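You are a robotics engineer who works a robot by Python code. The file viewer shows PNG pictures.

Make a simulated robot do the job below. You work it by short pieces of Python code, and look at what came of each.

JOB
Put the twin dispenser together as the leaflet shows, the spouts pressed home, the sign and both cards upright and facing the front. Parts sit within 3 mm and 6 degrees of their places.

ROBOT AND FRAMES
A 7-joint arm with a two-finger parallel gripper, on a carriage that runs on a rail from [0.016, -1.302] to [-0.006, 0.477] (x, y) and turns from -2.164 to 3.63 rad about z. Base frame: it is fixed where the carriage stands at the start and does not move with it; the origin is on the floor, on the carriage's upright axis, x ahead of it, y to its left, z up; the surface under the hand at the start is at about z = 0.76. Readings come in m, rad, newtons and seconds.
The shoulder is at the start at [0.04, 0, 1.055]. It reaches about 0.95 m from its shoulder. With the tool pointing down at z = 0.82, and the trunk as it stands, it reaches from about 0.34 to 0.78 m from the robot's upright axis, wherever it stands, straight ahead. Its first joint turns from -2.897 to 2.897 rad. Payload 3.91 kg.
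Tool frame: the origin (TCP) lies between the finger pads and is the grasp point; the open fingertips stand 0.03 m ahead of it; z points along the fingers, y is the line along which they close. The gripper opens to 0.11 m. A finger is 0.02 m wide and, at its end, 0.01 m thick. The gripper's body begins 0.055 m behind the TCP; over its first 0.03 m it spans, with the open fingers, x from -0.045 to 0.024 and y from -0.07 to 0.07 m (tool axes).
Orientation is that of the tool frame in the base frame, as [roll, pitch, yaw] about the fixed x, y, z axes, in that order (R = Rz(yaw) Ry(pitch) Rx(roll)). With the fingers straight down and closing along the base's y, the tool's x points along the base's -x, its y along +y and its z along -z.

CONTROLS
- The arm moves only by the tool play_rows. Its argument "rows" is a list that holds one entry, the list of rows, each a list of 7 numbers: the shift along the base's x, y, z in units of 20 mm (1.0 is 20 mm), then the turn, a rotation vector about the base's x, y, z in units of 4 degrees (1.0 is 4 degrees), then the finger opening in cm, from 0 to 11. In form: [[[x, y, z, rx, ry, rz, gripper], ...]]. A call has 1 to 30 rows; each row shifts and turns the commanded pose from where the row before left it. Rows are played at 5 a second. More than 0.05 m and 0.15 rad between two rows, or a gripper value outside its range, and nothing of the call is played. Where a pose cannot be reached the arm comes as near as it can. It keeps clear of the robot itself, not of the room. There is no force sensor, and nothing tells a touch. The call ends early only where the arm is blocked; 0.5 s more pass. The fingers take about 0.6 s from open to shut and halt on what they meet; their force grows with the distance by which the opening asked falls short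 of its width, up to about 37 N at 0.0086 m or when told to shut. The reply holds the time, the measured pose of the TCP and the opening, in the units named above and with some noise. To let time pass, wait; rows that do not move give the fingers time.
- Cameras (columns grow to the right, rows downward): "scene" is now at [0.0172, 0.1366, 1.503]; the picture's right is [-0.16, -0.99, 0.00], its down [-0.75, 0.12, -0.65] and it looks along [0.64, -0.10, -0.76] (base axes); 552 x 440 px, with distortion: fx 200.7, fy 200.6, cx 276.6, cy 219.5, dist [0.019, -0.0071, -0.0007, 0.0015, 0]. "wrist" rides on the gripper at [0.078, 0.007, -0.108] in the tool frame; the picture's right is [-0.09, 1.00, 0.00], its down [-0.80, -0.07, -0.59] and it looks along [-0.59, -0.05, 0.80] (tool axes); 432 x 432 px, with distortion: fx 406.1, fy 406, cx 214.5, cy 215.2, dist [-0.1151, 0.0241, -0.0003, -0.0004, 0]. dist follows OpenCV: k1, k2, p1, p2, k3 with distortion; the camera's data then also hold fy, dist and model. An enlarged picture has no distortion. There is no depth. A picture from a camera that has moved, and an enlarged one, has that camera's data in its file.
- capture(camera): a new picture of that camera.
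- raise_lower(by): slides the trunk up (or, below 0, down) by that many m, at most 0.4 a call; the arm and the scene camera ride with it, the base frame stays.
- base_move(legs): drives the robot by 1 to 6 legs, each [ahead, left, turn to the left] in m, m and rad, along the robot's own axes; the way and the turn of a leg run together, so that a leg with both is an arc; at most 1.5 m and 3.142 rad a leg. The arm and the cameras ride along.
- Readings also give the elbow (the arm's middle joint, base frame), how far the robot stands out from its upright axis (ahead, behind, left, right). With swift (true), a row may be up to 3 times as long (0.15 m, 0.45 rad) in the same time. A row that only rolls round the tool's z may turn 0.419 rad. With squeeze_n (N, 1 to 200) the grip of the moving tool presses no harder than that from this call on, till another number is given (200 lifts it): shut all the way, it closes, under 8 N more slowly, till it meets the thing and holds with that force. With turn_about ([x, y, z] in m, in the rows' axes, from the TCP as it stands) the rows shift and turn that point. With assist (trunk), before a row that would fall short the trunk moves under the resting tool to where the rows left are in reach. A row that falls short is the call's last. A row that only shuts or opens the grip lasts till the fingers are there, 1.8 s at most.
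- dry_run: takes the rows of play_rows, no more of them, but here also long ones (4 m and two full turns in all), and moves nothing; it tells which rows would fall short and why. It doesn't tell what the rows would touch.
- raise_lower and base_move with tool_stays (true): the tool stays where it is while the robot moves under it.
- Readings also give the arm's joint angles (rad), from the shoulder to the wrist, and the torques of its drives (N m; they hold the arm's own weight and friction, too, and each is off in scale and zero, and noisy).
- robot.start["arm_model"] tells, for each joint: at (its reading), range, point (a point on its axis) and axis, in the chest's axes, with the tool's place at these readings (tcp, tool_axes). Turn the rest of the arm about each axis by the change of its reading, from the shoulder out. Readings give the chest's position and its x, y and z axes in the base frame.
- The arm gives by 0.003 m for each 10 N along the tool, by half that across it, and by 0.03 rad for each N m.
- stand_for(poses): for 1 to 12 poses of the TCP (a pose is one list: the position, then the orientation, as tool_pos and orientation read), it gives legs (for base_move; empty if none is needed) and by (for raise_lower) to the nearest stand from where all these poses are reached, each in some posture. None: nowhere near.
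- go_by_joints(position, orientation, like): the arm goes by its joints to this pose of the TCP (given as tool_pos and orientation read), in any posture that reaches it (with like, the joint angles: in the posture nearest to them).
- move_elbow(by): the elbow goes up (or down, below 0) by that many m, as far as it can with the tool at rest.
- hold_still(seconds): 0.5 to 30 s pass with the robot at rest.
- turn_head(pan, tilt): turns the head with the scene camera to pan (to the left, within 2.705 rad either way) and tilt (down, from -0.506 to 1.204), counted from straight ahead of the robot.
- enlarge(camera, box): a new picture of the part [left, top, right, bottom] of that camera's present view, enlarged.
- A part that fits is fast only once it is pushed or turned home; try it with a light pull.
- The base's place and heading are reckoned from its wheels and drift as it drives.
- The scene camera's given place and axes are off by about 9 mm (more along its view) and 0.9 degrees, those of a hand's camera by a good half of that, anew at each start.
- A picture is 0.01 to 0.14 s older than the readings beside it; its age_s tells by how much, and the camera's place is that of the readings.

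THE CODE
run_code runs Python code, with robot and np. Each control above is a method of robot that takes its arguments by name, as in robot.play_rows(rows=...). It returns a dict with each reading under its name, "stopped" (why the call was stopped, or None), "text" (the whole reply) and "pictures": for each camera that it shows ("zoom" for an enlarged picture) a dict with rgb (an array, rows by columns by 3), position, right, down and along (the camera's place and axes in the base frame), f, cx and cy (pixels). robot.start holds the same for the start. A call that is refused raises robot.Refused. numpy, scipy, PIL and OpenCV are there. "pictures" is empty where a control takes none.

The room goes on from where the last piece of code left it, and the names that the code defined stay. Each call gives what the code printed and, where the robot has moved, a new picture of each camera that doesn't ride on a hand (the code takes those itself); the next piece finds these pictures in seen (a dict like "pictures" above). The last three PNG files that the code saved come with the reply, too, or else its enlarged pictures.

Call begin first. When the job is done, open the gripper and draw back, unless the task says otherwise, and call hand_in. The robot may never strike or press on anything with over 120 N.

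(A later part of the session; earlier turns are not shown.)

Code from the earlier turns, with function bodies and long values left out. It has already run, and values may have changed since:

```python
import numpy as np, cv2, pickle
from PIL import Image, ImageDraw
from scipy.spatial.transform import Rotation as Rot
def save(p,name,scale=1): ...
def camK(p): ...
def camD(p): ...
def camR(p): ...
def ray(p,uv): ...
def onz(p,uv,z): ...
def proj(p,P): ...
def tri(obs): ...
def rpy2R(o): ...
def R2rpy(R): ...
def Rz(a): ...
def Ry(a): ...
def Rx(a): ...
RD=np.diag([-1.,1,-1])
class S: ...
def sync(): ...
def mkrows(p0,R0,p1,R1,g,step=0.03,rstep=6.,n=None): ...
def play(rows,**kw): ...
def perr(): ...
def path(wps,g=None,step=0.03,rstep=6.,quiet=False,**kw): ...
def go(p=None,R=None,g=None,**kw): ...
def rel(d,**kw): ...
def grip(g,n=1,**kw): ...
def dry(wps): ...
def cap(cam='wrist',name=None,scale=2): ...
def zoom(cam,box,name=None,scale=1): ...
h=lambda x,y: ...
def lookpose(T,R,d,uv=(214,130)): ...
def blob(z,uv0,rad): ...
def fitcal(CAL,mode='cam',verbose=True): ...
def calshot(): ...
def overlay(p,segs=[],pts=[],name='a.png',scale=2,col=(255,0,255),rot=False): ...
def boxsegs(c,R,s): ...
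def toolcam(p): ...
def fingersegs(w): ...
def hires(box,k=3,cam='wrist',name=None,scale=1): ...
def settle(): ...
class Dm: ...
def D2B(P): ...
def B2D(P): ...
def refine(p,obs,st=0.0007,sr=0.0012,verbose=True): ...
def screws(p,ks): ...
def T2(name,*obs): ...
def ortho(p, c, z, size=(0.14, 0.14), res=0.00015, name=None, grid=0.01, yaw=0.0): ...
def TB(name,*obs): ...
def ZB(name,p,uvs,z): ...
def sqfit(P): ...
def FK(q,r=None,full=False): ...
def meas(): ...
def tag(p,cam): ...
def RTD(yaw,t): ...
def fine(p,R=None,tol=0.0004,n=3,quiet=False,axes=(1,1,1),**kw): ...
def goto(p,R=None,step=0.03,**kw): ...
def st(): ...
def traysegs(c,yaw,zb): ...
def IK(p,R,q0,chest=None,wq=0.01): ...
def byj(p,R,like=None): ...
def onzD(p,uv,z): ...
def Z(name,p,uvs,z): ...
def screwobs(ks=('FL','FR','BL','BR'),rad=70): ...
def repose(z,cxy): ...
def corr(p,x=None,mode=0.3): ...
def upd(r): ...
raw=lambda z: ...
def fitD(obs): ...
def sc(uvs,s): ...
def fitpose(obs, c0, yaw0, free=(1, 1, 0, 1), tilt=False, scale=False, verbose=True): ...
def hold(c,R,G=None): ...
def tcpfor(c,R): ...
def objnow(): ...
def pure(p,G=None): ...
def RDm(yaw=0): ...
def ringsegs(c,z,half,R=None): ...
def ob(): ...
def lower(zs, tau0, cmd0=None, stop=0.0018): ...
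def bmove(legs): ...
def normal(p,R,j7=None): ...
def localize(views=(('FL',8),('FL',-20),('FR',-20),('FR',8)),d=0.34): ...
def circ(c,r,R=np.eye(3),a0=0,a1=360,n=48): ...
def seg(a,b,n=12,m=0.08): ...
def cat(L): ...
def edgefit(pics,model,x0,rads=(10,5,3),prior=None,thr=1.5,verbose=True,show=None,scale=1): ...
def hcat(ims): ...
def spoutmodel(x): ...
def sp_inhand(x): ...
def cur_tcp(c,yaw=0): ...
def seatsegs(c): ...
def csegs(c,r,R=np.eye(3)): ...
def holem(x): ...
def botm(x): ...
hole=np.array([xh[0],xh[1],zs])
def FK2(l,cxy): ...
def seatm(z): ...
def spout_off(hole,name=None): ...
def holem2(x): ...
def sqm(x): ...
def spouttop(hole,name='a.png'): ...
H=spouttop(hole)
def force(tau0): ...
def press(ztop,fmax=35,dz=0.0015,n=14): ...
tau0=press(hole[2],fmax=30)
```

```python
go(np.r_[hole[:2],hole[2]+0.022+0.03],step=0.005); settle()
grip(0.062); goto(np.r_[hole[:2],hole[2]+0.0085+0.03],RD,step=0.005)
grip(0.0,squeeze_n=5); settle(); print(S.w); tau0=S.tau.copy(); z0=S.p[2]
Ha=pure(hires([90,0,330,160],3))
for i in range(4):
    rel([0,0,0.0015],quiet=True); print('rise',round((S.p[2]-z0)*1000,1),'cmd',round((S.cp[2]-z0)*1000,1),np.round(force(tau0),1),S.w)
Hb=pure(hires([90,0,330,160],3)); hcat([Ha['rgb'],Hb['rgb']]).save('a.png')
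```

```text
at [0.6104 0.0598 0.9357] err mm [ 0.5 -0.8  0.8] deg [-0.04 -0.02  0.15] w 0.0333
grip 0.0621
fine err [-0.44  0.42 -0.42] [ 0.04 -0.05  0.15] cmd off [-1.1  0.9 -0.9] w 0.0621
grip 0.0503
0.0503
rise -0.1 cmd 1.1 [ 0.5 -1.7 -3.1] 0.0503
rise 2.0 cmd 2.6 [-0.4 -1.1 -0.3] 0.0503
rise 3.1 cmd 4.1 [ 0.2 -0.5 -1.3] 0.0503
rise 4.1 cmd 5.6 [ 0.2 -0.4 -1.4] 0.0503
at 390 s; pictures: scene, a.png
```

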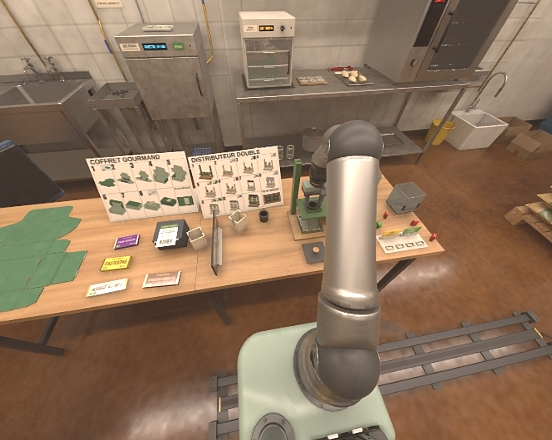

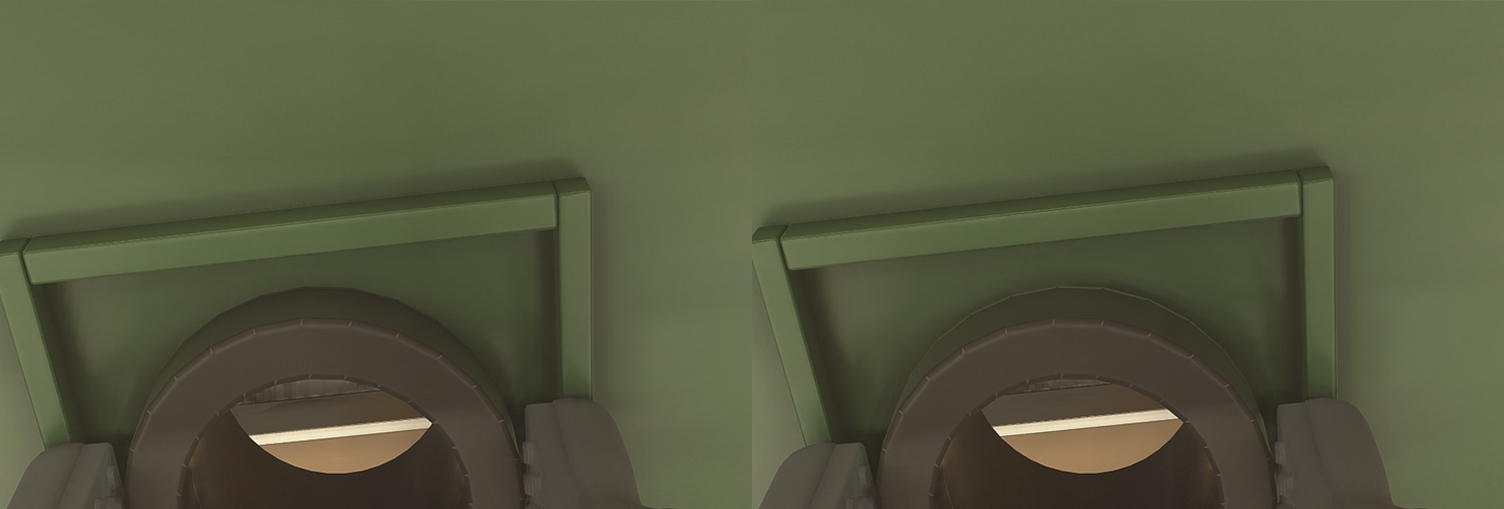

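```python
rel([0,0,-0.004],quiet=True); grip(0.07,squeeze_n=200); rel([0,0,0.03],quiet=True,step=0.01); grip(0.10)
Rv=Rz(-40)@Ry(-38)@RD; pv=lookpose(hole+[0,0,0.006],Rv,0.22,(214,140)); print(pv)
dry([(pv+[0,0,0.02],Rv),(pv,Rv)])
```

```text
grip 0.0699
grip 0.1001
[0.5575 0.1058 0.9484]
every row is in reach
at 392 s; pictures: scene
```

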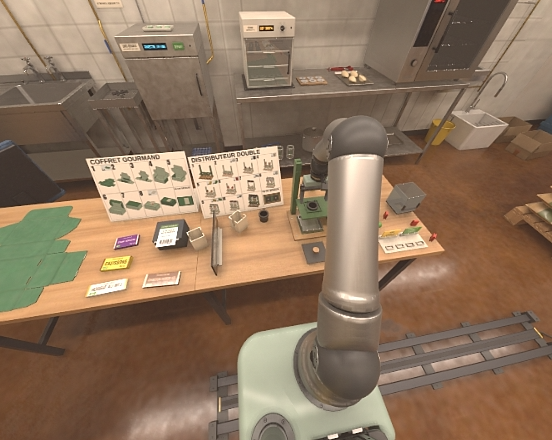

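```python
path([(pv+[0,0,0.02],Rv),(pv,Rv)]); settle(); st()
V0=hires([110,70,320,210],5,name='a.png')
```

```text
at [0.5584 0.1052 0.9482] err mm [ 0.9 -0.6 -0.2] deg [ 0.22  0.13 -0.11] w 0.1001
q [-0.618  0.675 -0.764  2.131  0.113 -0.014  0.679] tau [  0.44 -16.81  -4.03  -4.82  -0.04  -0.48   0.08] elbow [0.2669, 0.3192, 1.3829] chest [-0.003, 0.191, 1.1021]
at 395 s; pictures: scene, a.png
```

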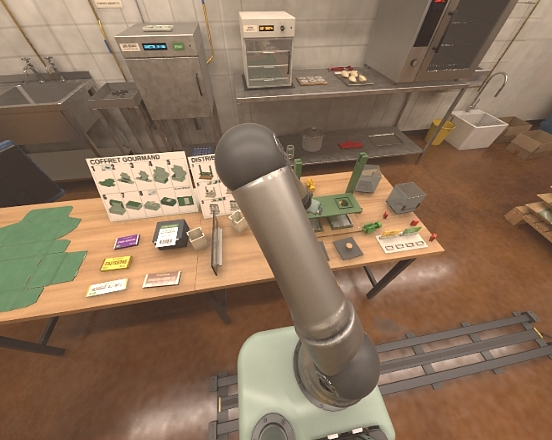

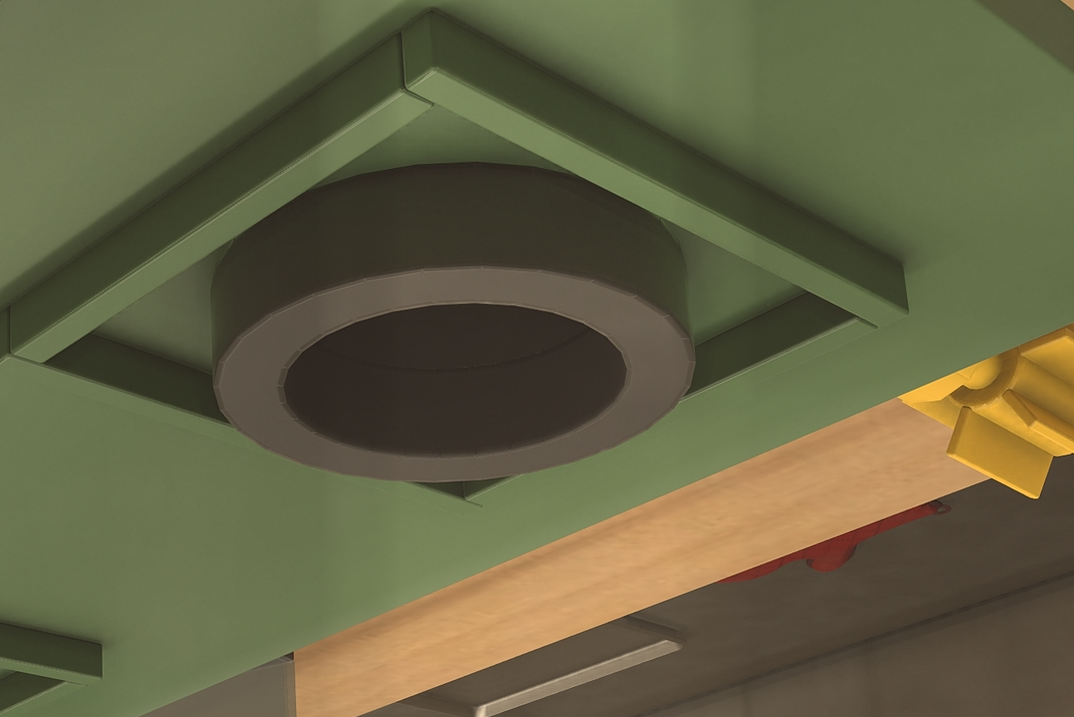

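```python
def vm(x):
    R=Rz(Dm.yaw); c=x[:3]; P=lambda a,b,h:c+R@[a,b,h]; o=0.035; i=0.031; h=x[3]; t=x[4]; f=x[5]
    return [cat([seg(P(-o,o,0),P(-o,-o,0)),seg(P(-o,o,0),P(o,o,0)),seg(P(-o,o,h),P(-o,-o,h)),seg(P(-o,o,h),P(o,o,h)),seg(P(-i,i,h),P(-i,-i,h)),seg(P(-i,i,h),P(i,i,h)),seg(P(o,o,0),P(o,o,h),4),seg(P(o,o,h),P(0.012,-0+o,h),3),seg(P(i,i,h),P(i,0.012,h),6),seg(P(i,i,0),P(i,0.008,0),6),seg(P(-i,-i,0),P(-0.008,-i,0),6),
       circ(P(x[6],x[7],t),0.0249),circ(P(x[6],x[7],t),0.0178),circ(P(x[6],x[7],f),0.0249,a0=115,a1=165,n=10)])]
x=edgefit([V0],vm,[*hole[:2],0.884,0.006,0.012,0.0,0,0],rads=(14,8,4,3),prior=[.002,.002,.002,.001,.002,.002,.0004,.0004],show='a.png')
path([(pv+[0,0,0.03],Rv),(np.r_[hole[:2],0.97],RD)],quiet=True); grip(0.033); st()
```

```text
fit [ 0.6112  0.0586  0.8836  0.0059  0.0125  0.0015 -0.002   0.0021] n 197 med mm 0.035 inl 1.0
grip 0.0332
q [ 0.197  0.719 -0.044  1.504  0.035  0.922 -0.255] tau [  0.14 -22.67   0.29  -7.15  -0.02   0.02   0.11] elbow [0.3105, 0.1336, 1.3661] chest [-0.0029, 0.191, 1.1021]
at 399 s; pictures: scene, a.png
```

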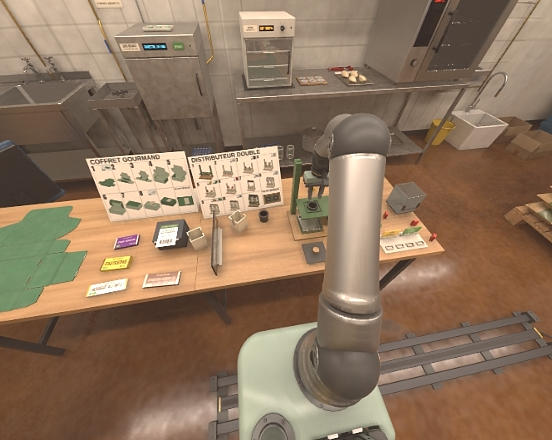

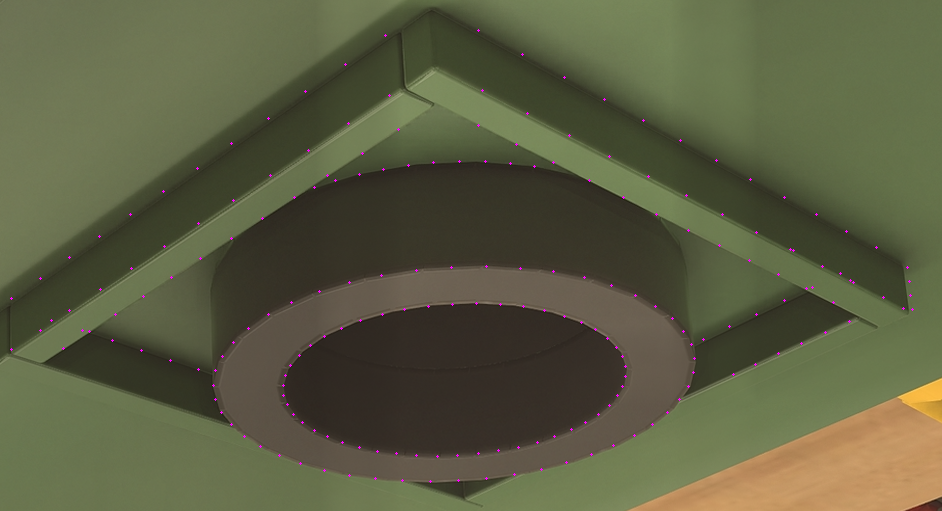

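```python
goto(np.r_[hole[:2]-[0.0005,0],hole[2]+0.015+0.03],RD,step=0.008)
tau0=press(hole[2],fmax=43,dz=0.002,n=13); robot.hold_still(seconds=1.0); settle(); print(force(tau0),S.p[2]-0.03-hole[2])
go(np.r_[hole[:2],hole[2]+0.022+0.03],step=0.005); settle()
def pulltest(hole,sq=2):
    grip(0.062,squeeze_n=200); goto(np.r_[hole[:2],hole[2]+0.0085+0.03],RD,step=0.005)
    grip(0.0,squeeze_n=sq); settle(); print(S.w); tau0=S.tau.copy(); z0=S.p[2]
    Ha=pure(hires([90,0,330,160],3))
    for i in range(3):
        rel([0,0,0.001],quiet=True); print('rise',round((S.p[2]-z0)*1000,1),'cmd',round((S.cp[2]-z0)*1000,1),np.round(force(tau0),1),S.w)
    Hb=pure(hires([90,0,330,160],3)); hcat([Ha['rgb'],Hb['rgb']]).save('a.png')
pulltest(hole)
```

```text
fine err [-0.19  0.4  -0.24] [-0.05  0.07 -0.17] cmd off [-0.5  0.  -1. ] w 0.0332
tip over ref 12.8 cmd 12.0 xy [0.2 0.7] F [-1.1  0.6  2. ] None
tip over ref 13.0 cmd 10.0 xy [0.9 0.5] F [-1.8  0.6  8.2] None
tip over ref 13.1 cmd 8.0 xy [ 0.4 -0.4] F [-3.   0.7 12.8] None
tip over ref 12.8 cmd 6.0 xy [ 0.8 -0.5] F [-3.6  1.  16.7] None
tip over ref 12.9 cmd 4.0 xy [1.1 0.4] F [-4.3  2.8 21. ] None
tip over ref 13.5 cmd 2.0 xy [1.8 0.2] F [-4.7  3.2 23.2] None
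tip over ref 12.8 cmd 0.0 xy [2.4 0.1] F [-8.4  3.7 28.9] None
tip over ref 12.9 cmd -2.0 xy [2.1 0.2] F [-9.3  4.  31.4] None
tip over ref 12.4 cmd -4.0 xy [2.1 0.1] F [-7.7  1.8 35.9] None
tip over ref 13.1 cmd -6.0 xy [ 2.8 -0.1] F [-8.5  2.  39.4] None
tip over ref 13.4 cmd -8.0 xy [ 3.4 -0.1] F [-12.    2.6  43.4] None
[-11.0851   2.5717  42.1645] 0.013396164974730285
at [0.6099 0.061  0.9363] err mm [-0.   0.5  1.4] deg [ 0.    0.06 -0.31] w 0.0332
grip 0.0618
fine err [-0.55 -0.16  0.07] [-0.01  0.07  0.14] cmd off [-0.1 -0.6 -0.9] w 0.0618
grip 0.05
0.05
rise 2.2 cmd 0.1 [ 1.  -0.8 -1.1] 0.0501
rise 2.6 cmd 1.1 [-0.   2.   0.7] 0.0499
rise 2.5 cmd 2.1 [ 0.6  2.2 -2.7] 0.0499
at 418 s; pictures: scene, a.png
```

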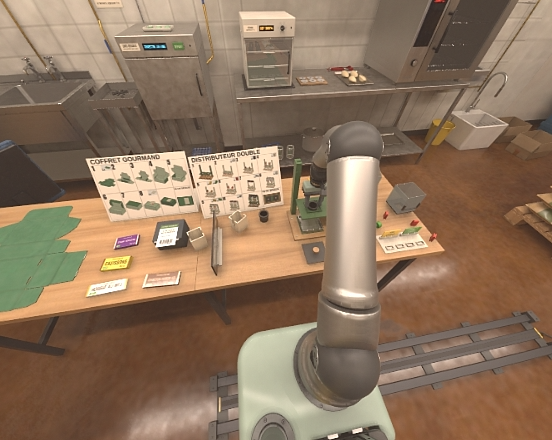

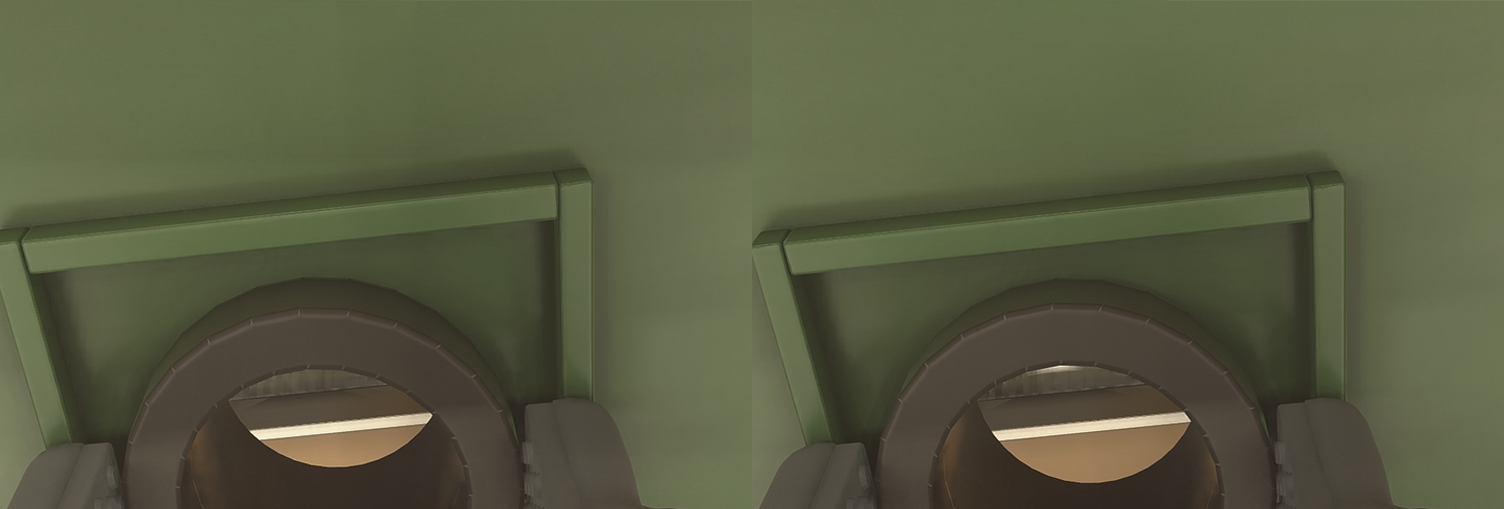

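```python
rel([0,0,-0.002],quiet=True); grip(0.07,squeeze_n=200); rel([0,0,0.04],quiet=True,step=0.01); grip(0.11)
s=cap('scene'); print(proj(s,[0.78,0.3,0.9]))
Rv=Ry(-40)@RD
path([([0.55,0.08,1.02],RD),([0.52,0.30,1.05],RD),([0.56,0.30,1.04],Rv)]); settle(); st()
L1=hires([0,0,432,260],3); Image.fromarray(L1['rgb'][::-1,::-1]).save('a.png')
```

```text
grip 0.07
grip 0.1101
[257.9652 187.5836]
at [0.5594 0.3    1.0405] err mm [-0.6 -0.   0.5] deg [ 0.03 -0.   -0.  ] w 0.1101
q [-0.761  0.347 -0.562  2.159 -0.475  0.009  0.764] tau [  0.31 -13.76  -1.51  -6.87   0.05  -0.41   0.06] elbow [0.1659, 0.2864, 1.45] chest [-0.0029, 0.1916, 1.1017]
at 426 s; pictures: scene, a.png
```

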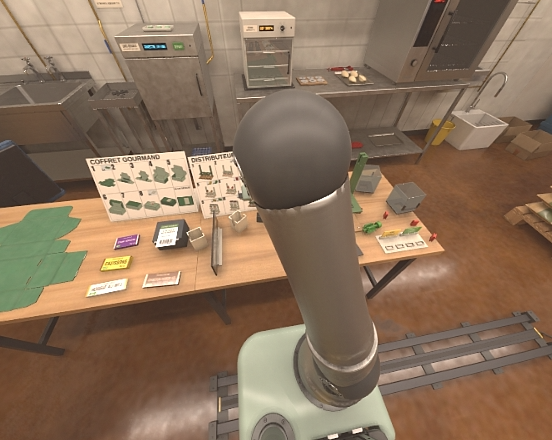

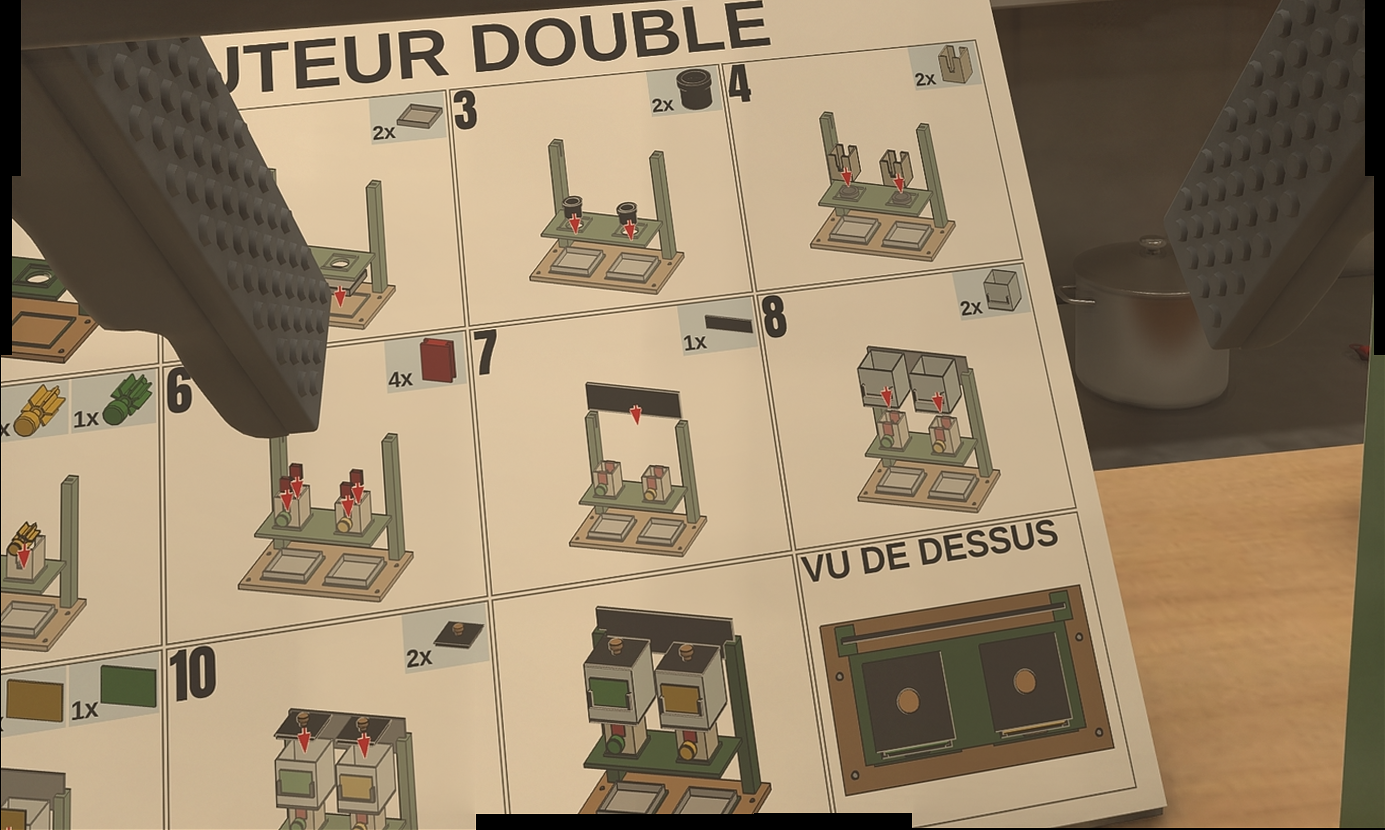

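```python
def zr(box): return zoom('wrist',box)['rgb'][::-1,::-1]
a=hcat([zr([205,170,277,242]),zr([115,178,187,250]),zr([180,0,252,72])]); a.resize((int(a.width*1.15),int(a.height*1.15)),Image.LANCZOS).save('a.png')
a=hcat([zr([292,65,364,137]),zr([195,80,267,152]),zr([103,97,175,169])]); a.resize((int(a.width*1.15),int(a.height*1.15)),Image.LANCZOS).save('b.png')
```

```text
at 426 s; pictures: a.png, b.png
```

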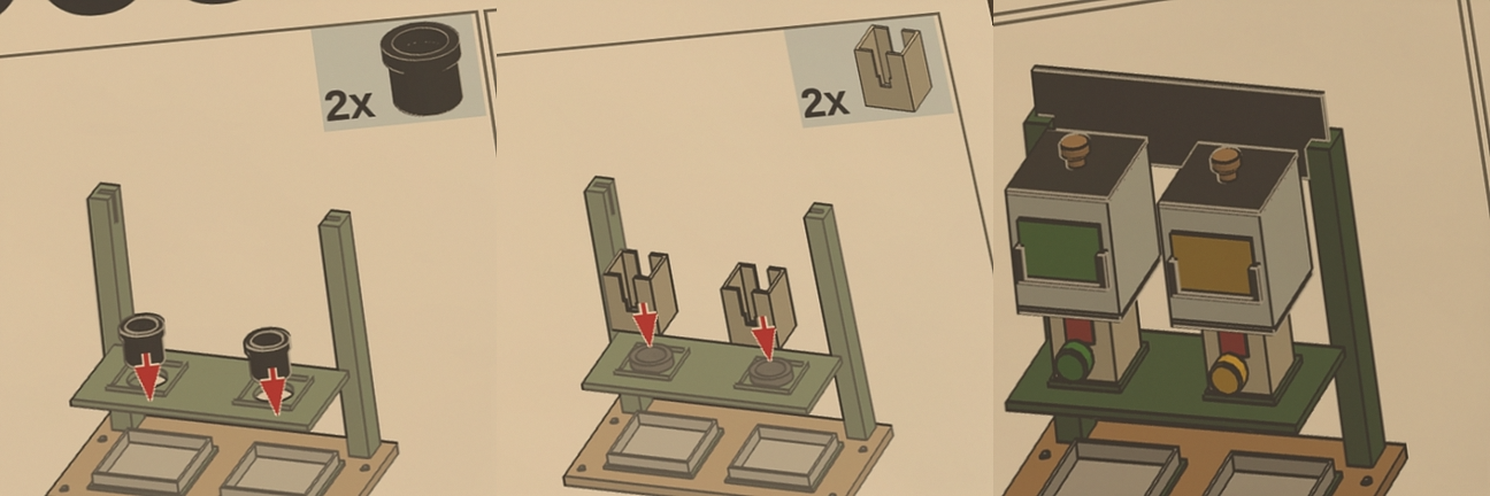

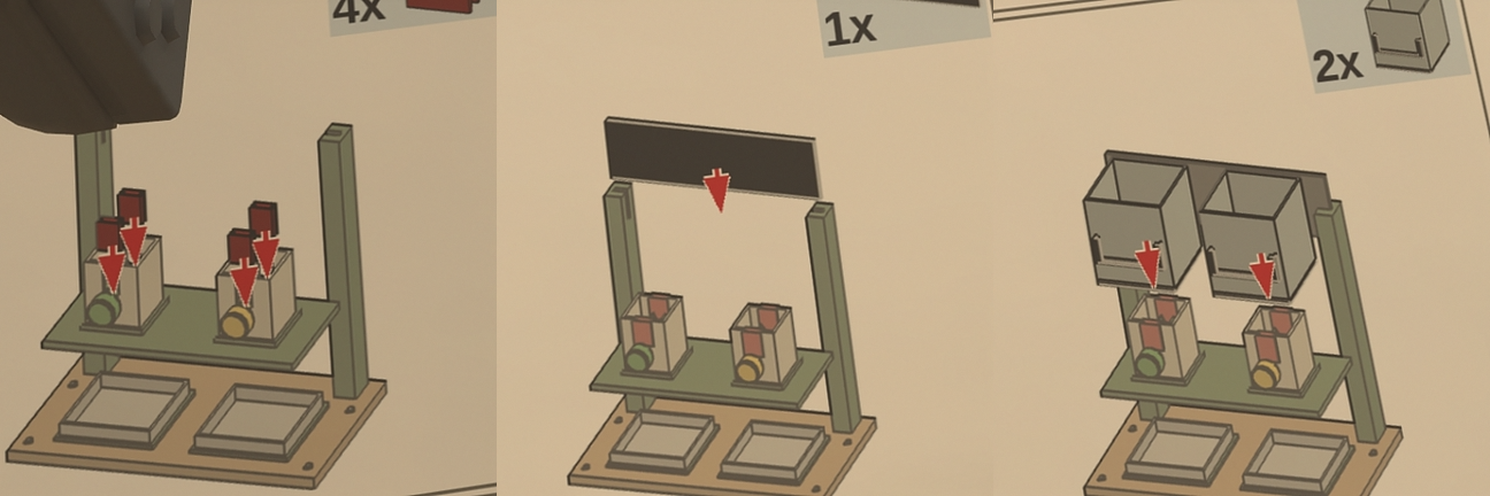

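```python
path([([0.52,0.28,1.05],RD),([0.55,0.08,1.02],RD),(np.r_[hole[:2],0.96],RD)],quiet=True); st()
def relpos(hole,show=None):
    H=pure(hires([60,30,370,250],3)); zs=0.8845
    def m(x):
        R=Rz(x[2]); c=np.array([x[0],x[1],zs+0.006+x[5]]); P=lambda a,b:c+R@[a,b,0]; o=0.035; i=0.031
        return [cat([seg(P(-i,-i),P(-i,i),20),seg(P(-o,-o),P(-0.012,-o)),seg(P(-i,-i),P(-0.012,-i)),seg(P(-o,o),P(-0.012,o)),seg(P(-i,i),P(-0.012,i)),circ(c+[x[3],x[4],0.0053],0.0250,a0=125,a1=235,n=20),circ(c+[x[3],x[4],0.0053],0.0250,a0=-50,a1=50,n=20),circ(c+[x[3],x[4],0.0053],0.0177)])]
    x=edgefit([H],m,[*hole[:2],0.7,0,0,0],rads=(12,7,4,3),prior=[.003,.003,.5,.002,.002,.001],show=show,verbose=False,scale=1.5); print('spout vs seat mm',np.round(x[3:5]*1000,2),'seat',np.round(x[[0,1,2,5]],4)); return x
def probe(hole):
    ims=[]
    for sgn in (1,-1):
        grip(0.068,squeeze_n=200); goto(np.r_[hole[:2]+[0,-sgn*0.004],hole[2]+0.0095+0.03],RD,step=0.008,quiet=True,n=1)
        grip(0.052,squeeze_n=1); settle(); print(S.w); grip(0.068,squeeze_n=200)
        goto(np.r_[hole[:2],hole[2]+0.03+0.03],RD,step=0.008,quiet=True,n=1); relpos(hole,'ab'[sgn<0]+'.png')
grip(0.068); goto(np.r_[hole[:2],hole[2]+0.03+0.03],RD,step=0.008,quiet=True,n=1); relpos(hole,'c.png')
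probe(hole)
```

```text
q [ 0.243  0.733  0.026  1.506 -0.026  0.906 -0.208] tau [  0.23 -22.73   0.73  -6.92   0.    -0.02   0.09] elbow [0.3113, 0.1247, 1.3592] chest [-0.0031, 0.1916, 1.1017]
grip 0.0681
spout vs seat mm [0.42 0.27] seat [ 0.6095  0.06    0.6588 -0.0024]
grip 0.0681
grip 0.0557
0.0557
grip 0.0679
spout vs seat mm [ 0.46 -0.21] seat [ 0.6094  0.0607  0.8333 -0.0027]
grip 0.0679
grip 0.0552
0.0552
grip 0.0681
spout vs seat mm [0.46 0.34] seat [ 0.6102  0.0598  0.7707 -0.0017]
at 446 s; pictures: scene, c.png, a.png, b.png
```

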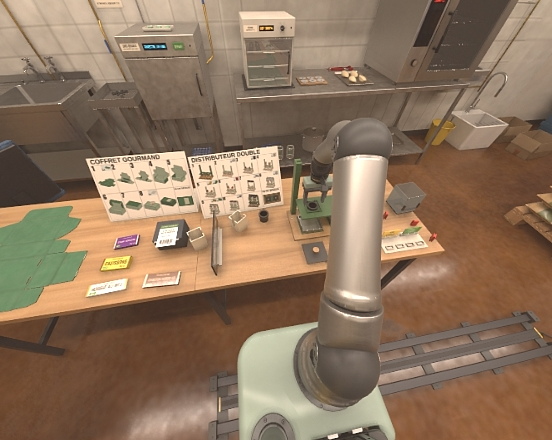

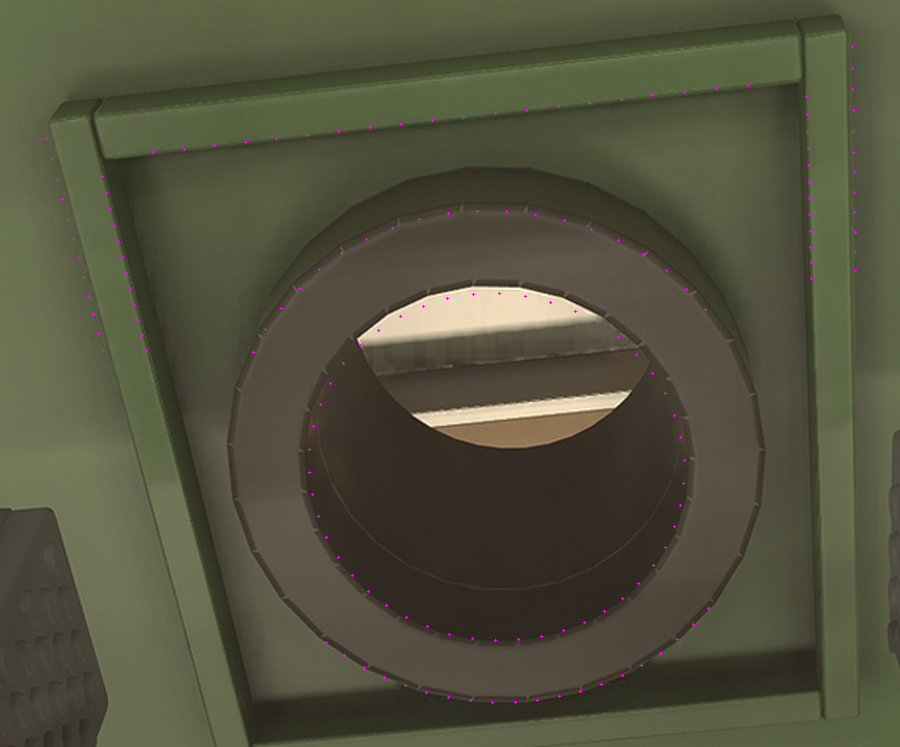

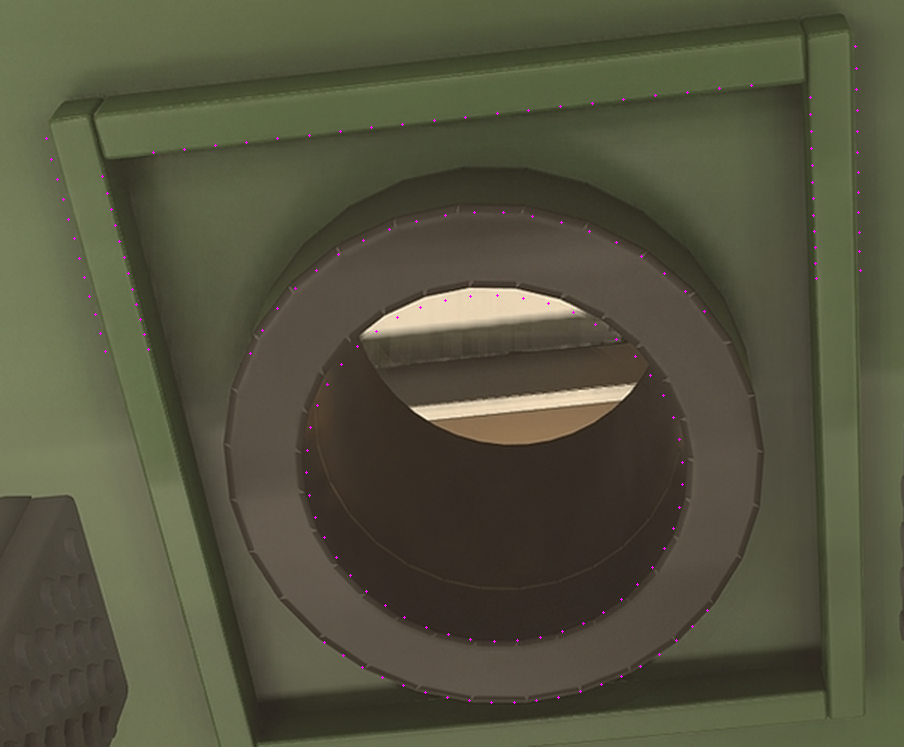

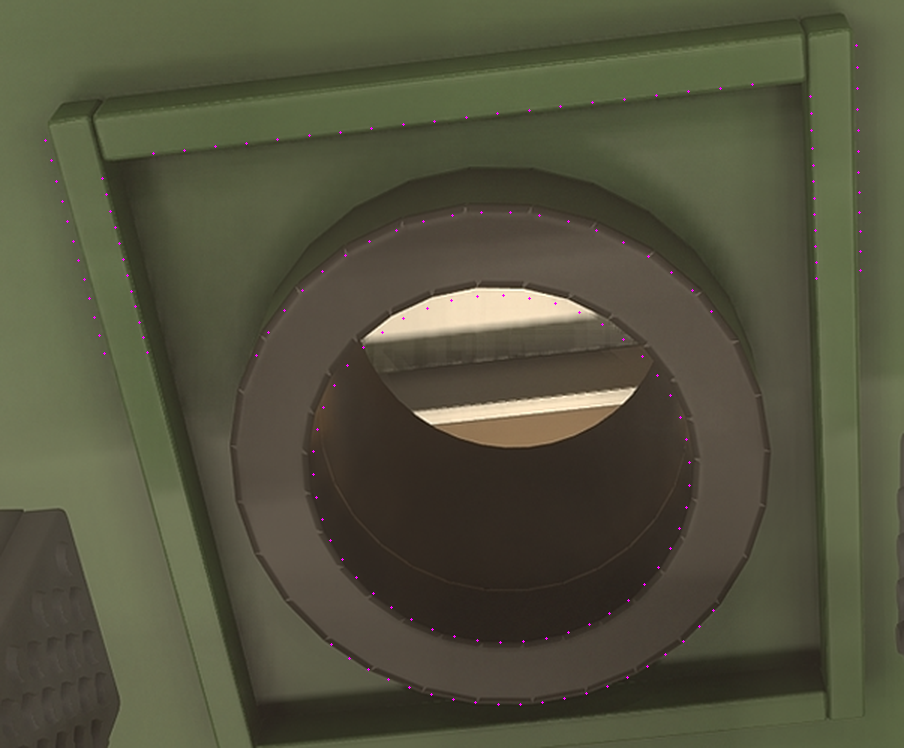

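```python
def press(ztop,fmax=35,dz=0.0015,n=14,comp=True):
    tau0=S.tau.copy(); c0=S.cp.copy()
    for i in range(n):
        F=force(tau0); d=np.r_[np.clip(F[:2]*0.00012,-0.001,0.001)*comp,-dz]
        r=upd(robot.play_rows(rows=[[[*map(float,d/0.02),0,0,0,S.g*100]]])); S.cp=S.cp+d
        F=force(tau0); print('tip over ref',round((S.p[2]-0.03-ztop)*1000,1),'cmd',round((S.cp[2]-0.03-ztop)*1000,1),'xy',np.round((S.p-c0)[:2]*1000,1),'F',np.round(F,1),r['stopped'])
        if r['stopped']: sync(); break
        if F[2]>fmax: break
    settle(); print('held',np.round(force(tau0),1),round((S.p[2]-0.03-ztop)*1000,1))
    go(c0,step=0.004,quiet=True); go(c0+[0,0,0.008],quiet=True)
    return tau0
grip(0.035); goto(np.r_[hole[:2],hole[2]+0.015+0.03],RD,step=0.008)
press(hole[2],fmax=38,dz=0.002,n=13)
grip(0.068); goto(np.r_[hole[:2],hole[2]+0.03+0.03],RD,step=0.008,quiet=True,n=1); relpos(hole,'c.png')
probe(hole)
```

```text
grip 0.0354
fine err [ 0.62 -0.19 -0.39] [ 0.13 -0.15  0.02] cmd off [-0.2  0.  -0.1] w 0.0354
tip over ref 13.7 cmd 12.9 xy [-0.1 -1. ] F [-2.  -0.5  2.4] None
tip over ref 12.7 cmd 10.9 xy [-0.  -0.9] F [-1.6  0.1  5.9] None
tip over ref 12.9 cmd 8.9 xy [ 0.  -0.9] F [-2.5  0.5 10.5] None
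tip over ref 12.5 cmd 6.9 xy [ 0.7 -0.4] F [-3.4 -0.9 14.6] None
tip over ref 13.1 cmd 4.9 xy [ 0.4 -1.3] F [-0.  -0.2 15.4] None
tip over ref 13.2 cmd 2.9 xy [ 0.8 -1.4] F [-2.  -1.  20.8] None
tip over ref 12.4 cmd 0.9 xy [ 0.6 -1. ] F [-2.8  0.3 25.2] None
tip over ref 13.4 cmd -1.1 xy [ 0.9 -1.1] F [-0.4  0.  27.8] None
tip over ref 13.1 cmd -3.1 xy [ 1.3 -1.2] F [-1.8  0.5 33. ] None
tip over ref 13.2 cmd -5.1 xy [ 1.4 -1.2] F [-2.8  0.7 37.2] None
tip over ref 12.9 cmd -7.1 xy [ 1.8 -1.6] F [-4.  -0.9 43.3] None
held [-3.3 -1.  42. ] 12.9
grip 0.0683
spout vs seat mm [ 0.17 -1.41] seat [ 0.6088  0.0606  0.6797 -0.0002]
grip 0.0683
grip 0.0563
0.0563
grip 0.0684
spout vs seat mm [ 0.34 -0.25] seat [ 0.6103  0.0597  0.7424 -0.0017]
grip 0.0684
grip 0.0558
0.0558
grip 0.0677
spout vs seat mm [0.37 0.34] seat [ 0.6103  0.0606  0.8198 -0.0021]
at 476 s; pictures: scene, c.png, a.png, b.png
```

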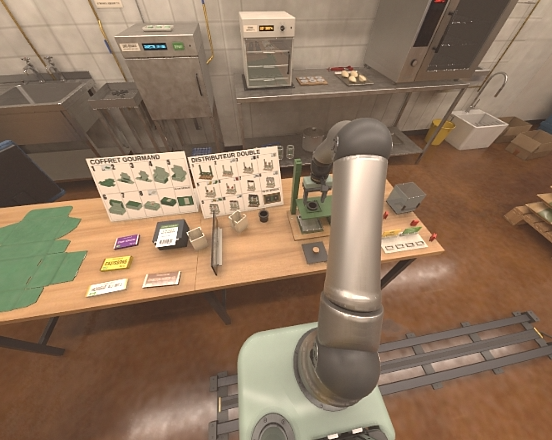

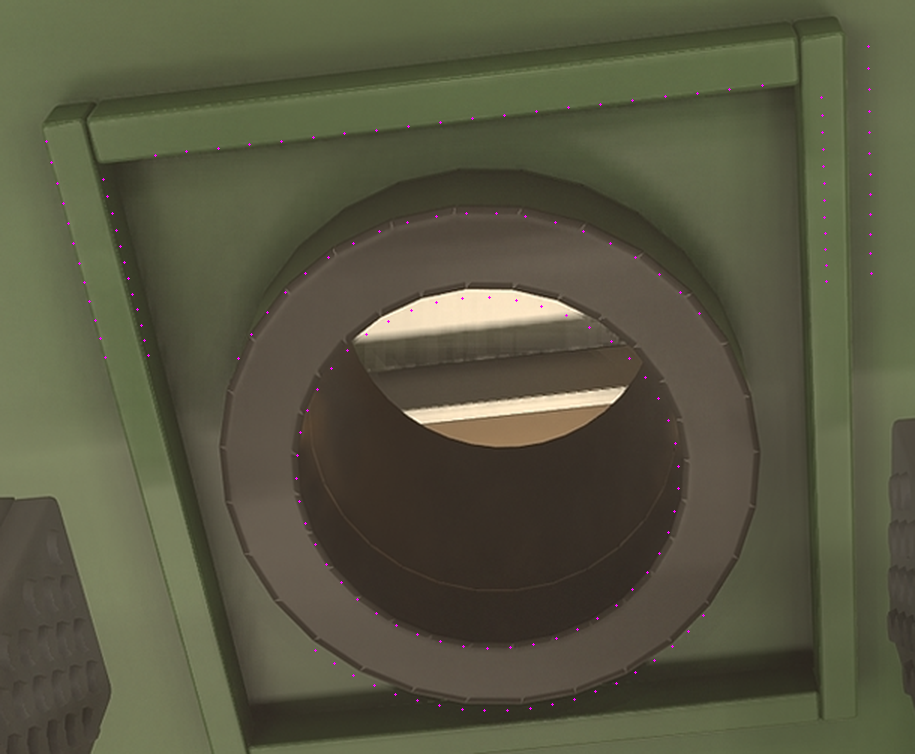

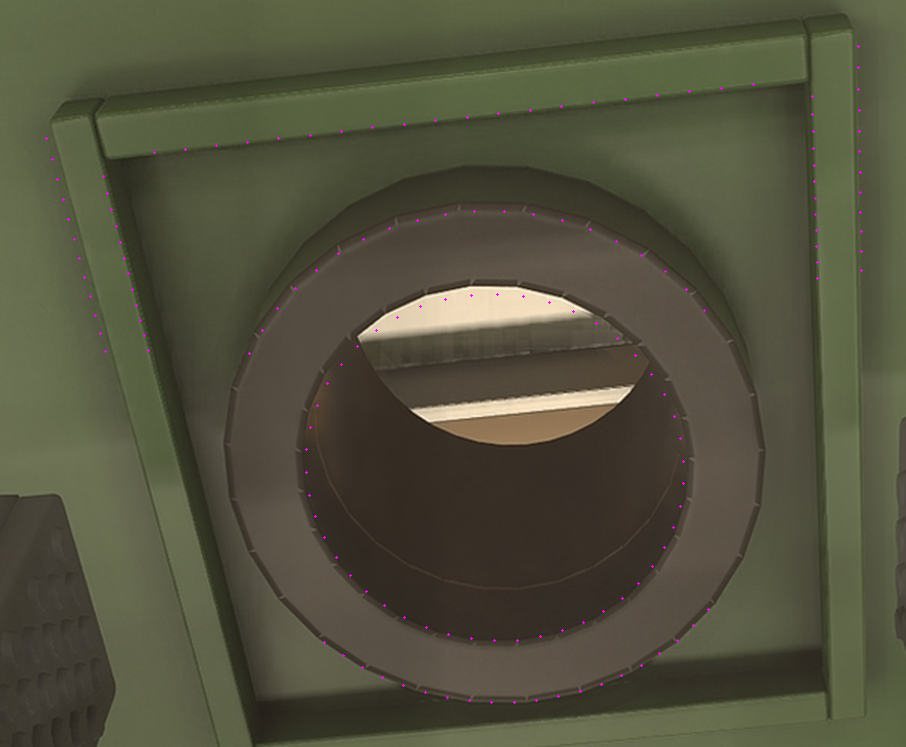

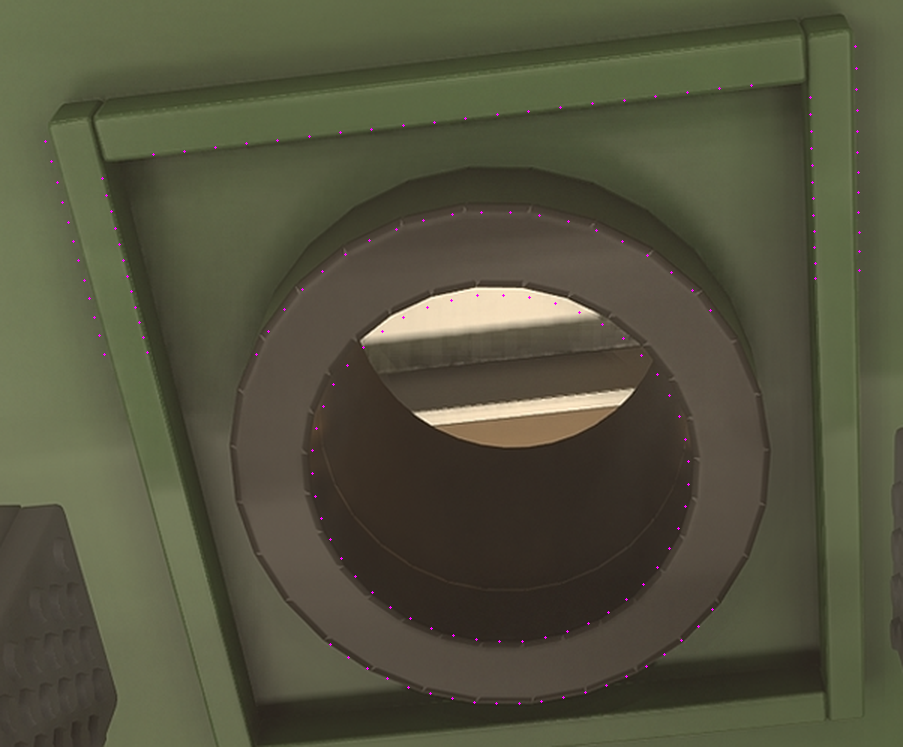

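```python
def framez(hole):
    # height of the hand over the seat, from the apparent size of the seat's front bar
    H=pure(hires([80,30,350,120],3))
    def m(x):
        R=Rz(x[2]); c=np.array([x[0],x[1],0.8905+x[3]]); P=lambda a,b:c+R@[a,b,0]; o=0.0345; i=0.0305
        return [cat([seg(P(-i,-i),P(-i,i),20),seg(P(-o,-o),P(-0.016,-o)),seg(P(-i,-i),P(-0.016,-i)),seg(P(-o,o),P(-0.016,o)),seg(P(-i,i),P(-0.016,i))])]
    return H
def zsteps(ds,tau0,z0):
    for d in ds:
        rel([0,0,d*0.001],quiet=True); F=force(tau0); print('cmd',round((S.cp[2]-z0)*1000,1),'at',round((S.p[2]-z0)*1000,1),'F',np.round(F,1),'w',S.w)
grip(0.062); goto(np.r_[hole[:2]-[0.0003,0],hole[2]+0.009+0.03],RD,step=0.005)
tau0=S.tau.copy(); z0=S.p[2]
grip(0.0,squeeze_n=200); settle(); print(np.round(force(tau0),1))
print('baseline'); zsteps([1,1,1,1,-1,-1,-1,-1],tau0,z0)
print('push'); zsteps([-2,-2,-2,-2,-2,2,2,2,2,2],tau0,z0)
Ha=hires([90,0,330,160],3)
print('pull'); zsteps([1,1,1],tau0,z0)
Hb=hires([90,0,330,160],3); hcat([Ha['rgb'],Hb['rgb']]).save('a.png')
```

```text
grip 0.0618
fine err [ 0.88  0.03 -0.62] [ 0.03 -0.02 -0.13] cmd off [ 1.   1.7 -1.1] w 0.0618
grip 0.0494
[-0.  -3.1 -0.6]
baseline
cmd 0.5 at -0.0 F [ 0.5 -3.  -3.6] w 0.0494
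cmd 1.5 at -0.1 F [ 1.  -3.4 -5.6] w 0.0494
cmd 2.5 at 0.3 F [ 1.3 -3.1 -7.6] w 0.0494
cmd 3.5 at 3.2 F [ 0.4 -3.8 -2. ] w 0.0494
cmd 2.5 at 3.1 F [-0.7 -2.6  0.8] w 0.0494
cmd 1.5 at 2.0 F [-0.1 -1.3 -0.2] w 0.0494
cmd 0.5 at 1.0 F [-0.  -2.8  0.2] w 0.0494
cmd -0.5 at 0.1 F [-0.5 -3.   1.2] w 0.0494
push
cmd -2.5 at -0.4 F [-1.  -3.   3.7] w 0.0494
cmd -4.5 at -0.2 F [ 1.  -3.5  7.9] w 0.0494
cmd -6.5 at -0.6 F [-0.8 -3.  13.2] w 0.0494
cmd -8.5 at -0.3 F [-4.  -2.6 17.1] w 0.0494
cmd -10.5 at -0.2 F [-4.7 -2.5 21.3] w 0.0494
cmd -8.5 at -0.4 F [-3.1 -2.6 15. ] w 0.0494
cmd -6.5 at 0.0 F [-2.2 -3.  10.6] w 0.0494
cmd -4.5 at -0.2 F [-1.3 -1.5  6.6] w 0.0494
cmd -2.5 at -0.5 F [ 2.4 -1.9  2. ] w 0.0494
cmd -0.5 at -0.0 F [ 1.8 -1.6 -0.6] w 0.0494
pull
cmd 0.5 at 0.5 F [ 1.3 -1.1 -2.1] w 0.0494
cmd 1.5 at 2.6 F [ 0.1 -0.5 -1.1] w 0.0494
cmd 2.5 at 3.6 F [ 0.3 -2.3 -1.9] w 0.0494
at 490 s; pictures: scene, a.png
```

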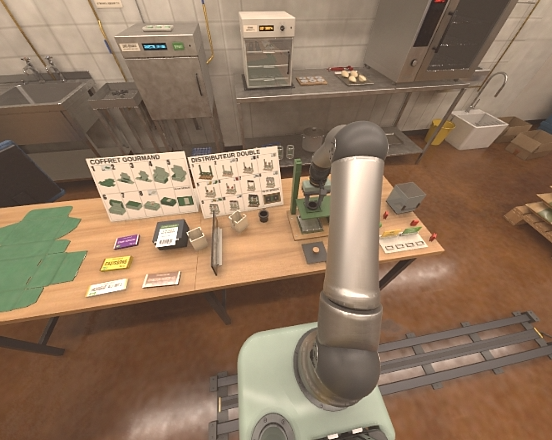

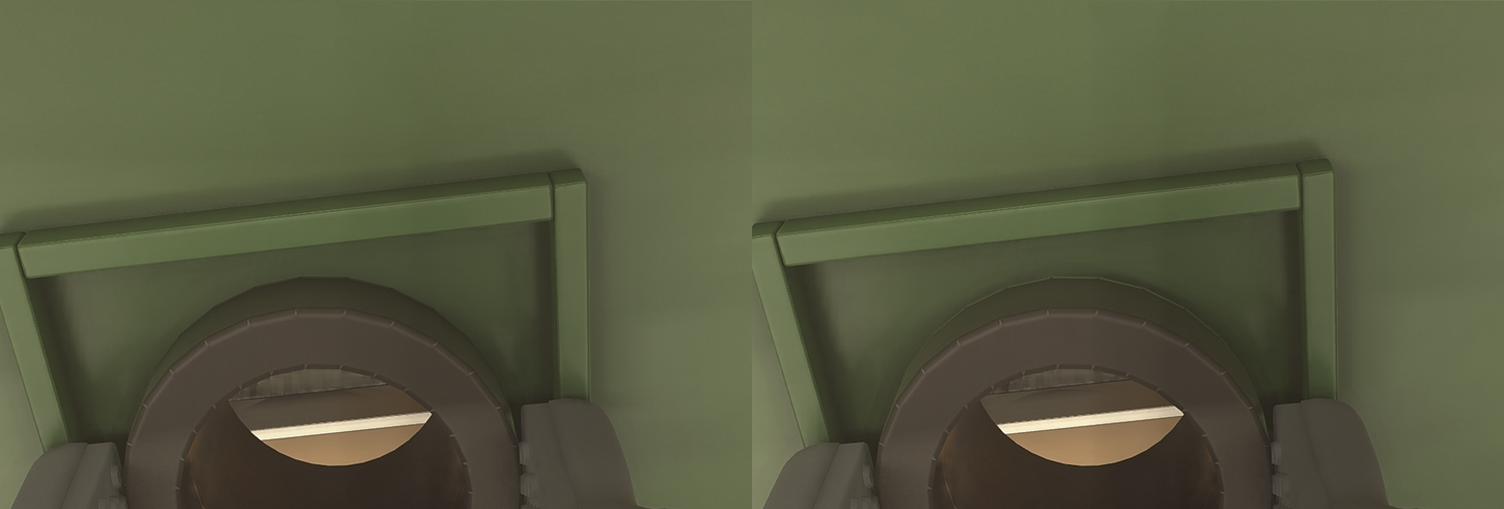

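```python
def pull(tau0,z0,n=12,dz=0.5):
    out=[]
    for i in range(n):
        rel([0,0,dz*0.001],quiet=True); F=force(tau0); out.append((round((S.cp[2]-z0)*1000,1),round((S.p[2]-z0)*1000,1),*np.round(F,1).tolist()))
        if S.p[2]-z0>0.002: break
    print('   ',[(float(a),float(b),e) for a,b,c,d,e in out],'side',out[-1][2:4])
def pushto(tau0,z0,f):
    for i in range(40):
        F=force(tau0)
        if F[2]>f and S.p[2]-z0<0.0007: break
        rel(np.r_[np.clip(F[:2]*0.0001,-0.0005,0.0005),-0.0005 if f<4 else -0.0015],quiet=True)
    settle(); print('pushed',np.round(force(tau0),1),'at',round((S.p[2]-z0)*1000,1))
    for i in range(40):
        F=force(tau0)
        if F[2]<2: break
        rel(np.r_[np.clip(F[:2]*0.0001,-0.0005,0.0005),0.001 if F[2]<7 else 0.002],quiet=True)
rel([0,-0.0008,0],quiet=True)
for f in (1.5,12,25,1.5,38):
    pushto(tau0,z0,f); pull(tau0,z0)
cap('wrist','a.png')
```

```text
pushed [ 0.2 -0.4  1.9] at 0.1
    [(-1.5, -0.4, 2.3), (-1.0, 0.0, -1.3), (-0.5, 0.0, -1.2), (0.0, 0.6, -1.2), (0.5, 1.6, -1.4), (1.0, 1.6, -0.9), (1.5, 2.6, -1.3)] side (0.3, -0.2)
pushed [-2.1  0.2 12. ] at -0.5
    [(-1.0, 0.0, -1.2), (-0.5, 0.0, -0.1), (0.0, 0.0, -0.3), (0.5, 1.1, -1.2), (1.0, 2.1, -1.5)] side (0.5, -0.1)
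pushed [-2.4  0.4 26.5] at -0.0
    [(-1.5, 0.6, 2.0), (-1.0, -0.4, 1.9), (-0.5, -0.5, -0.2), (0.0, -0.1, -1.7), (0.5, -0.1, -1.3), (1.0, 1.5, -0.9), (1.5, 1.6, -1.6), (2.0, 3.1, -1.7)] side (3.3, -0.5)
pushed [0.1 0.3 1.9] at -0.4
    [(-1.0, -0.5, -1.3), (-0.5, -0.5, -0.2), (0.0, 0.6, -1.5), (0.5, 0.6, -1.2), (1.0, 2.1, -1.4)] side (0.3, -0.3)
pushed [-2.3 -1.1 36.7] at -0.2
    [(-1.0, -0.5, -0.7), (-0.5, -0.5, -0.1), (0.0, 1.1, -1.4), (0.5, 2.1, -1.2)] side (0.3, -0.2)
at 530 s; pictures: scene, a.png
```

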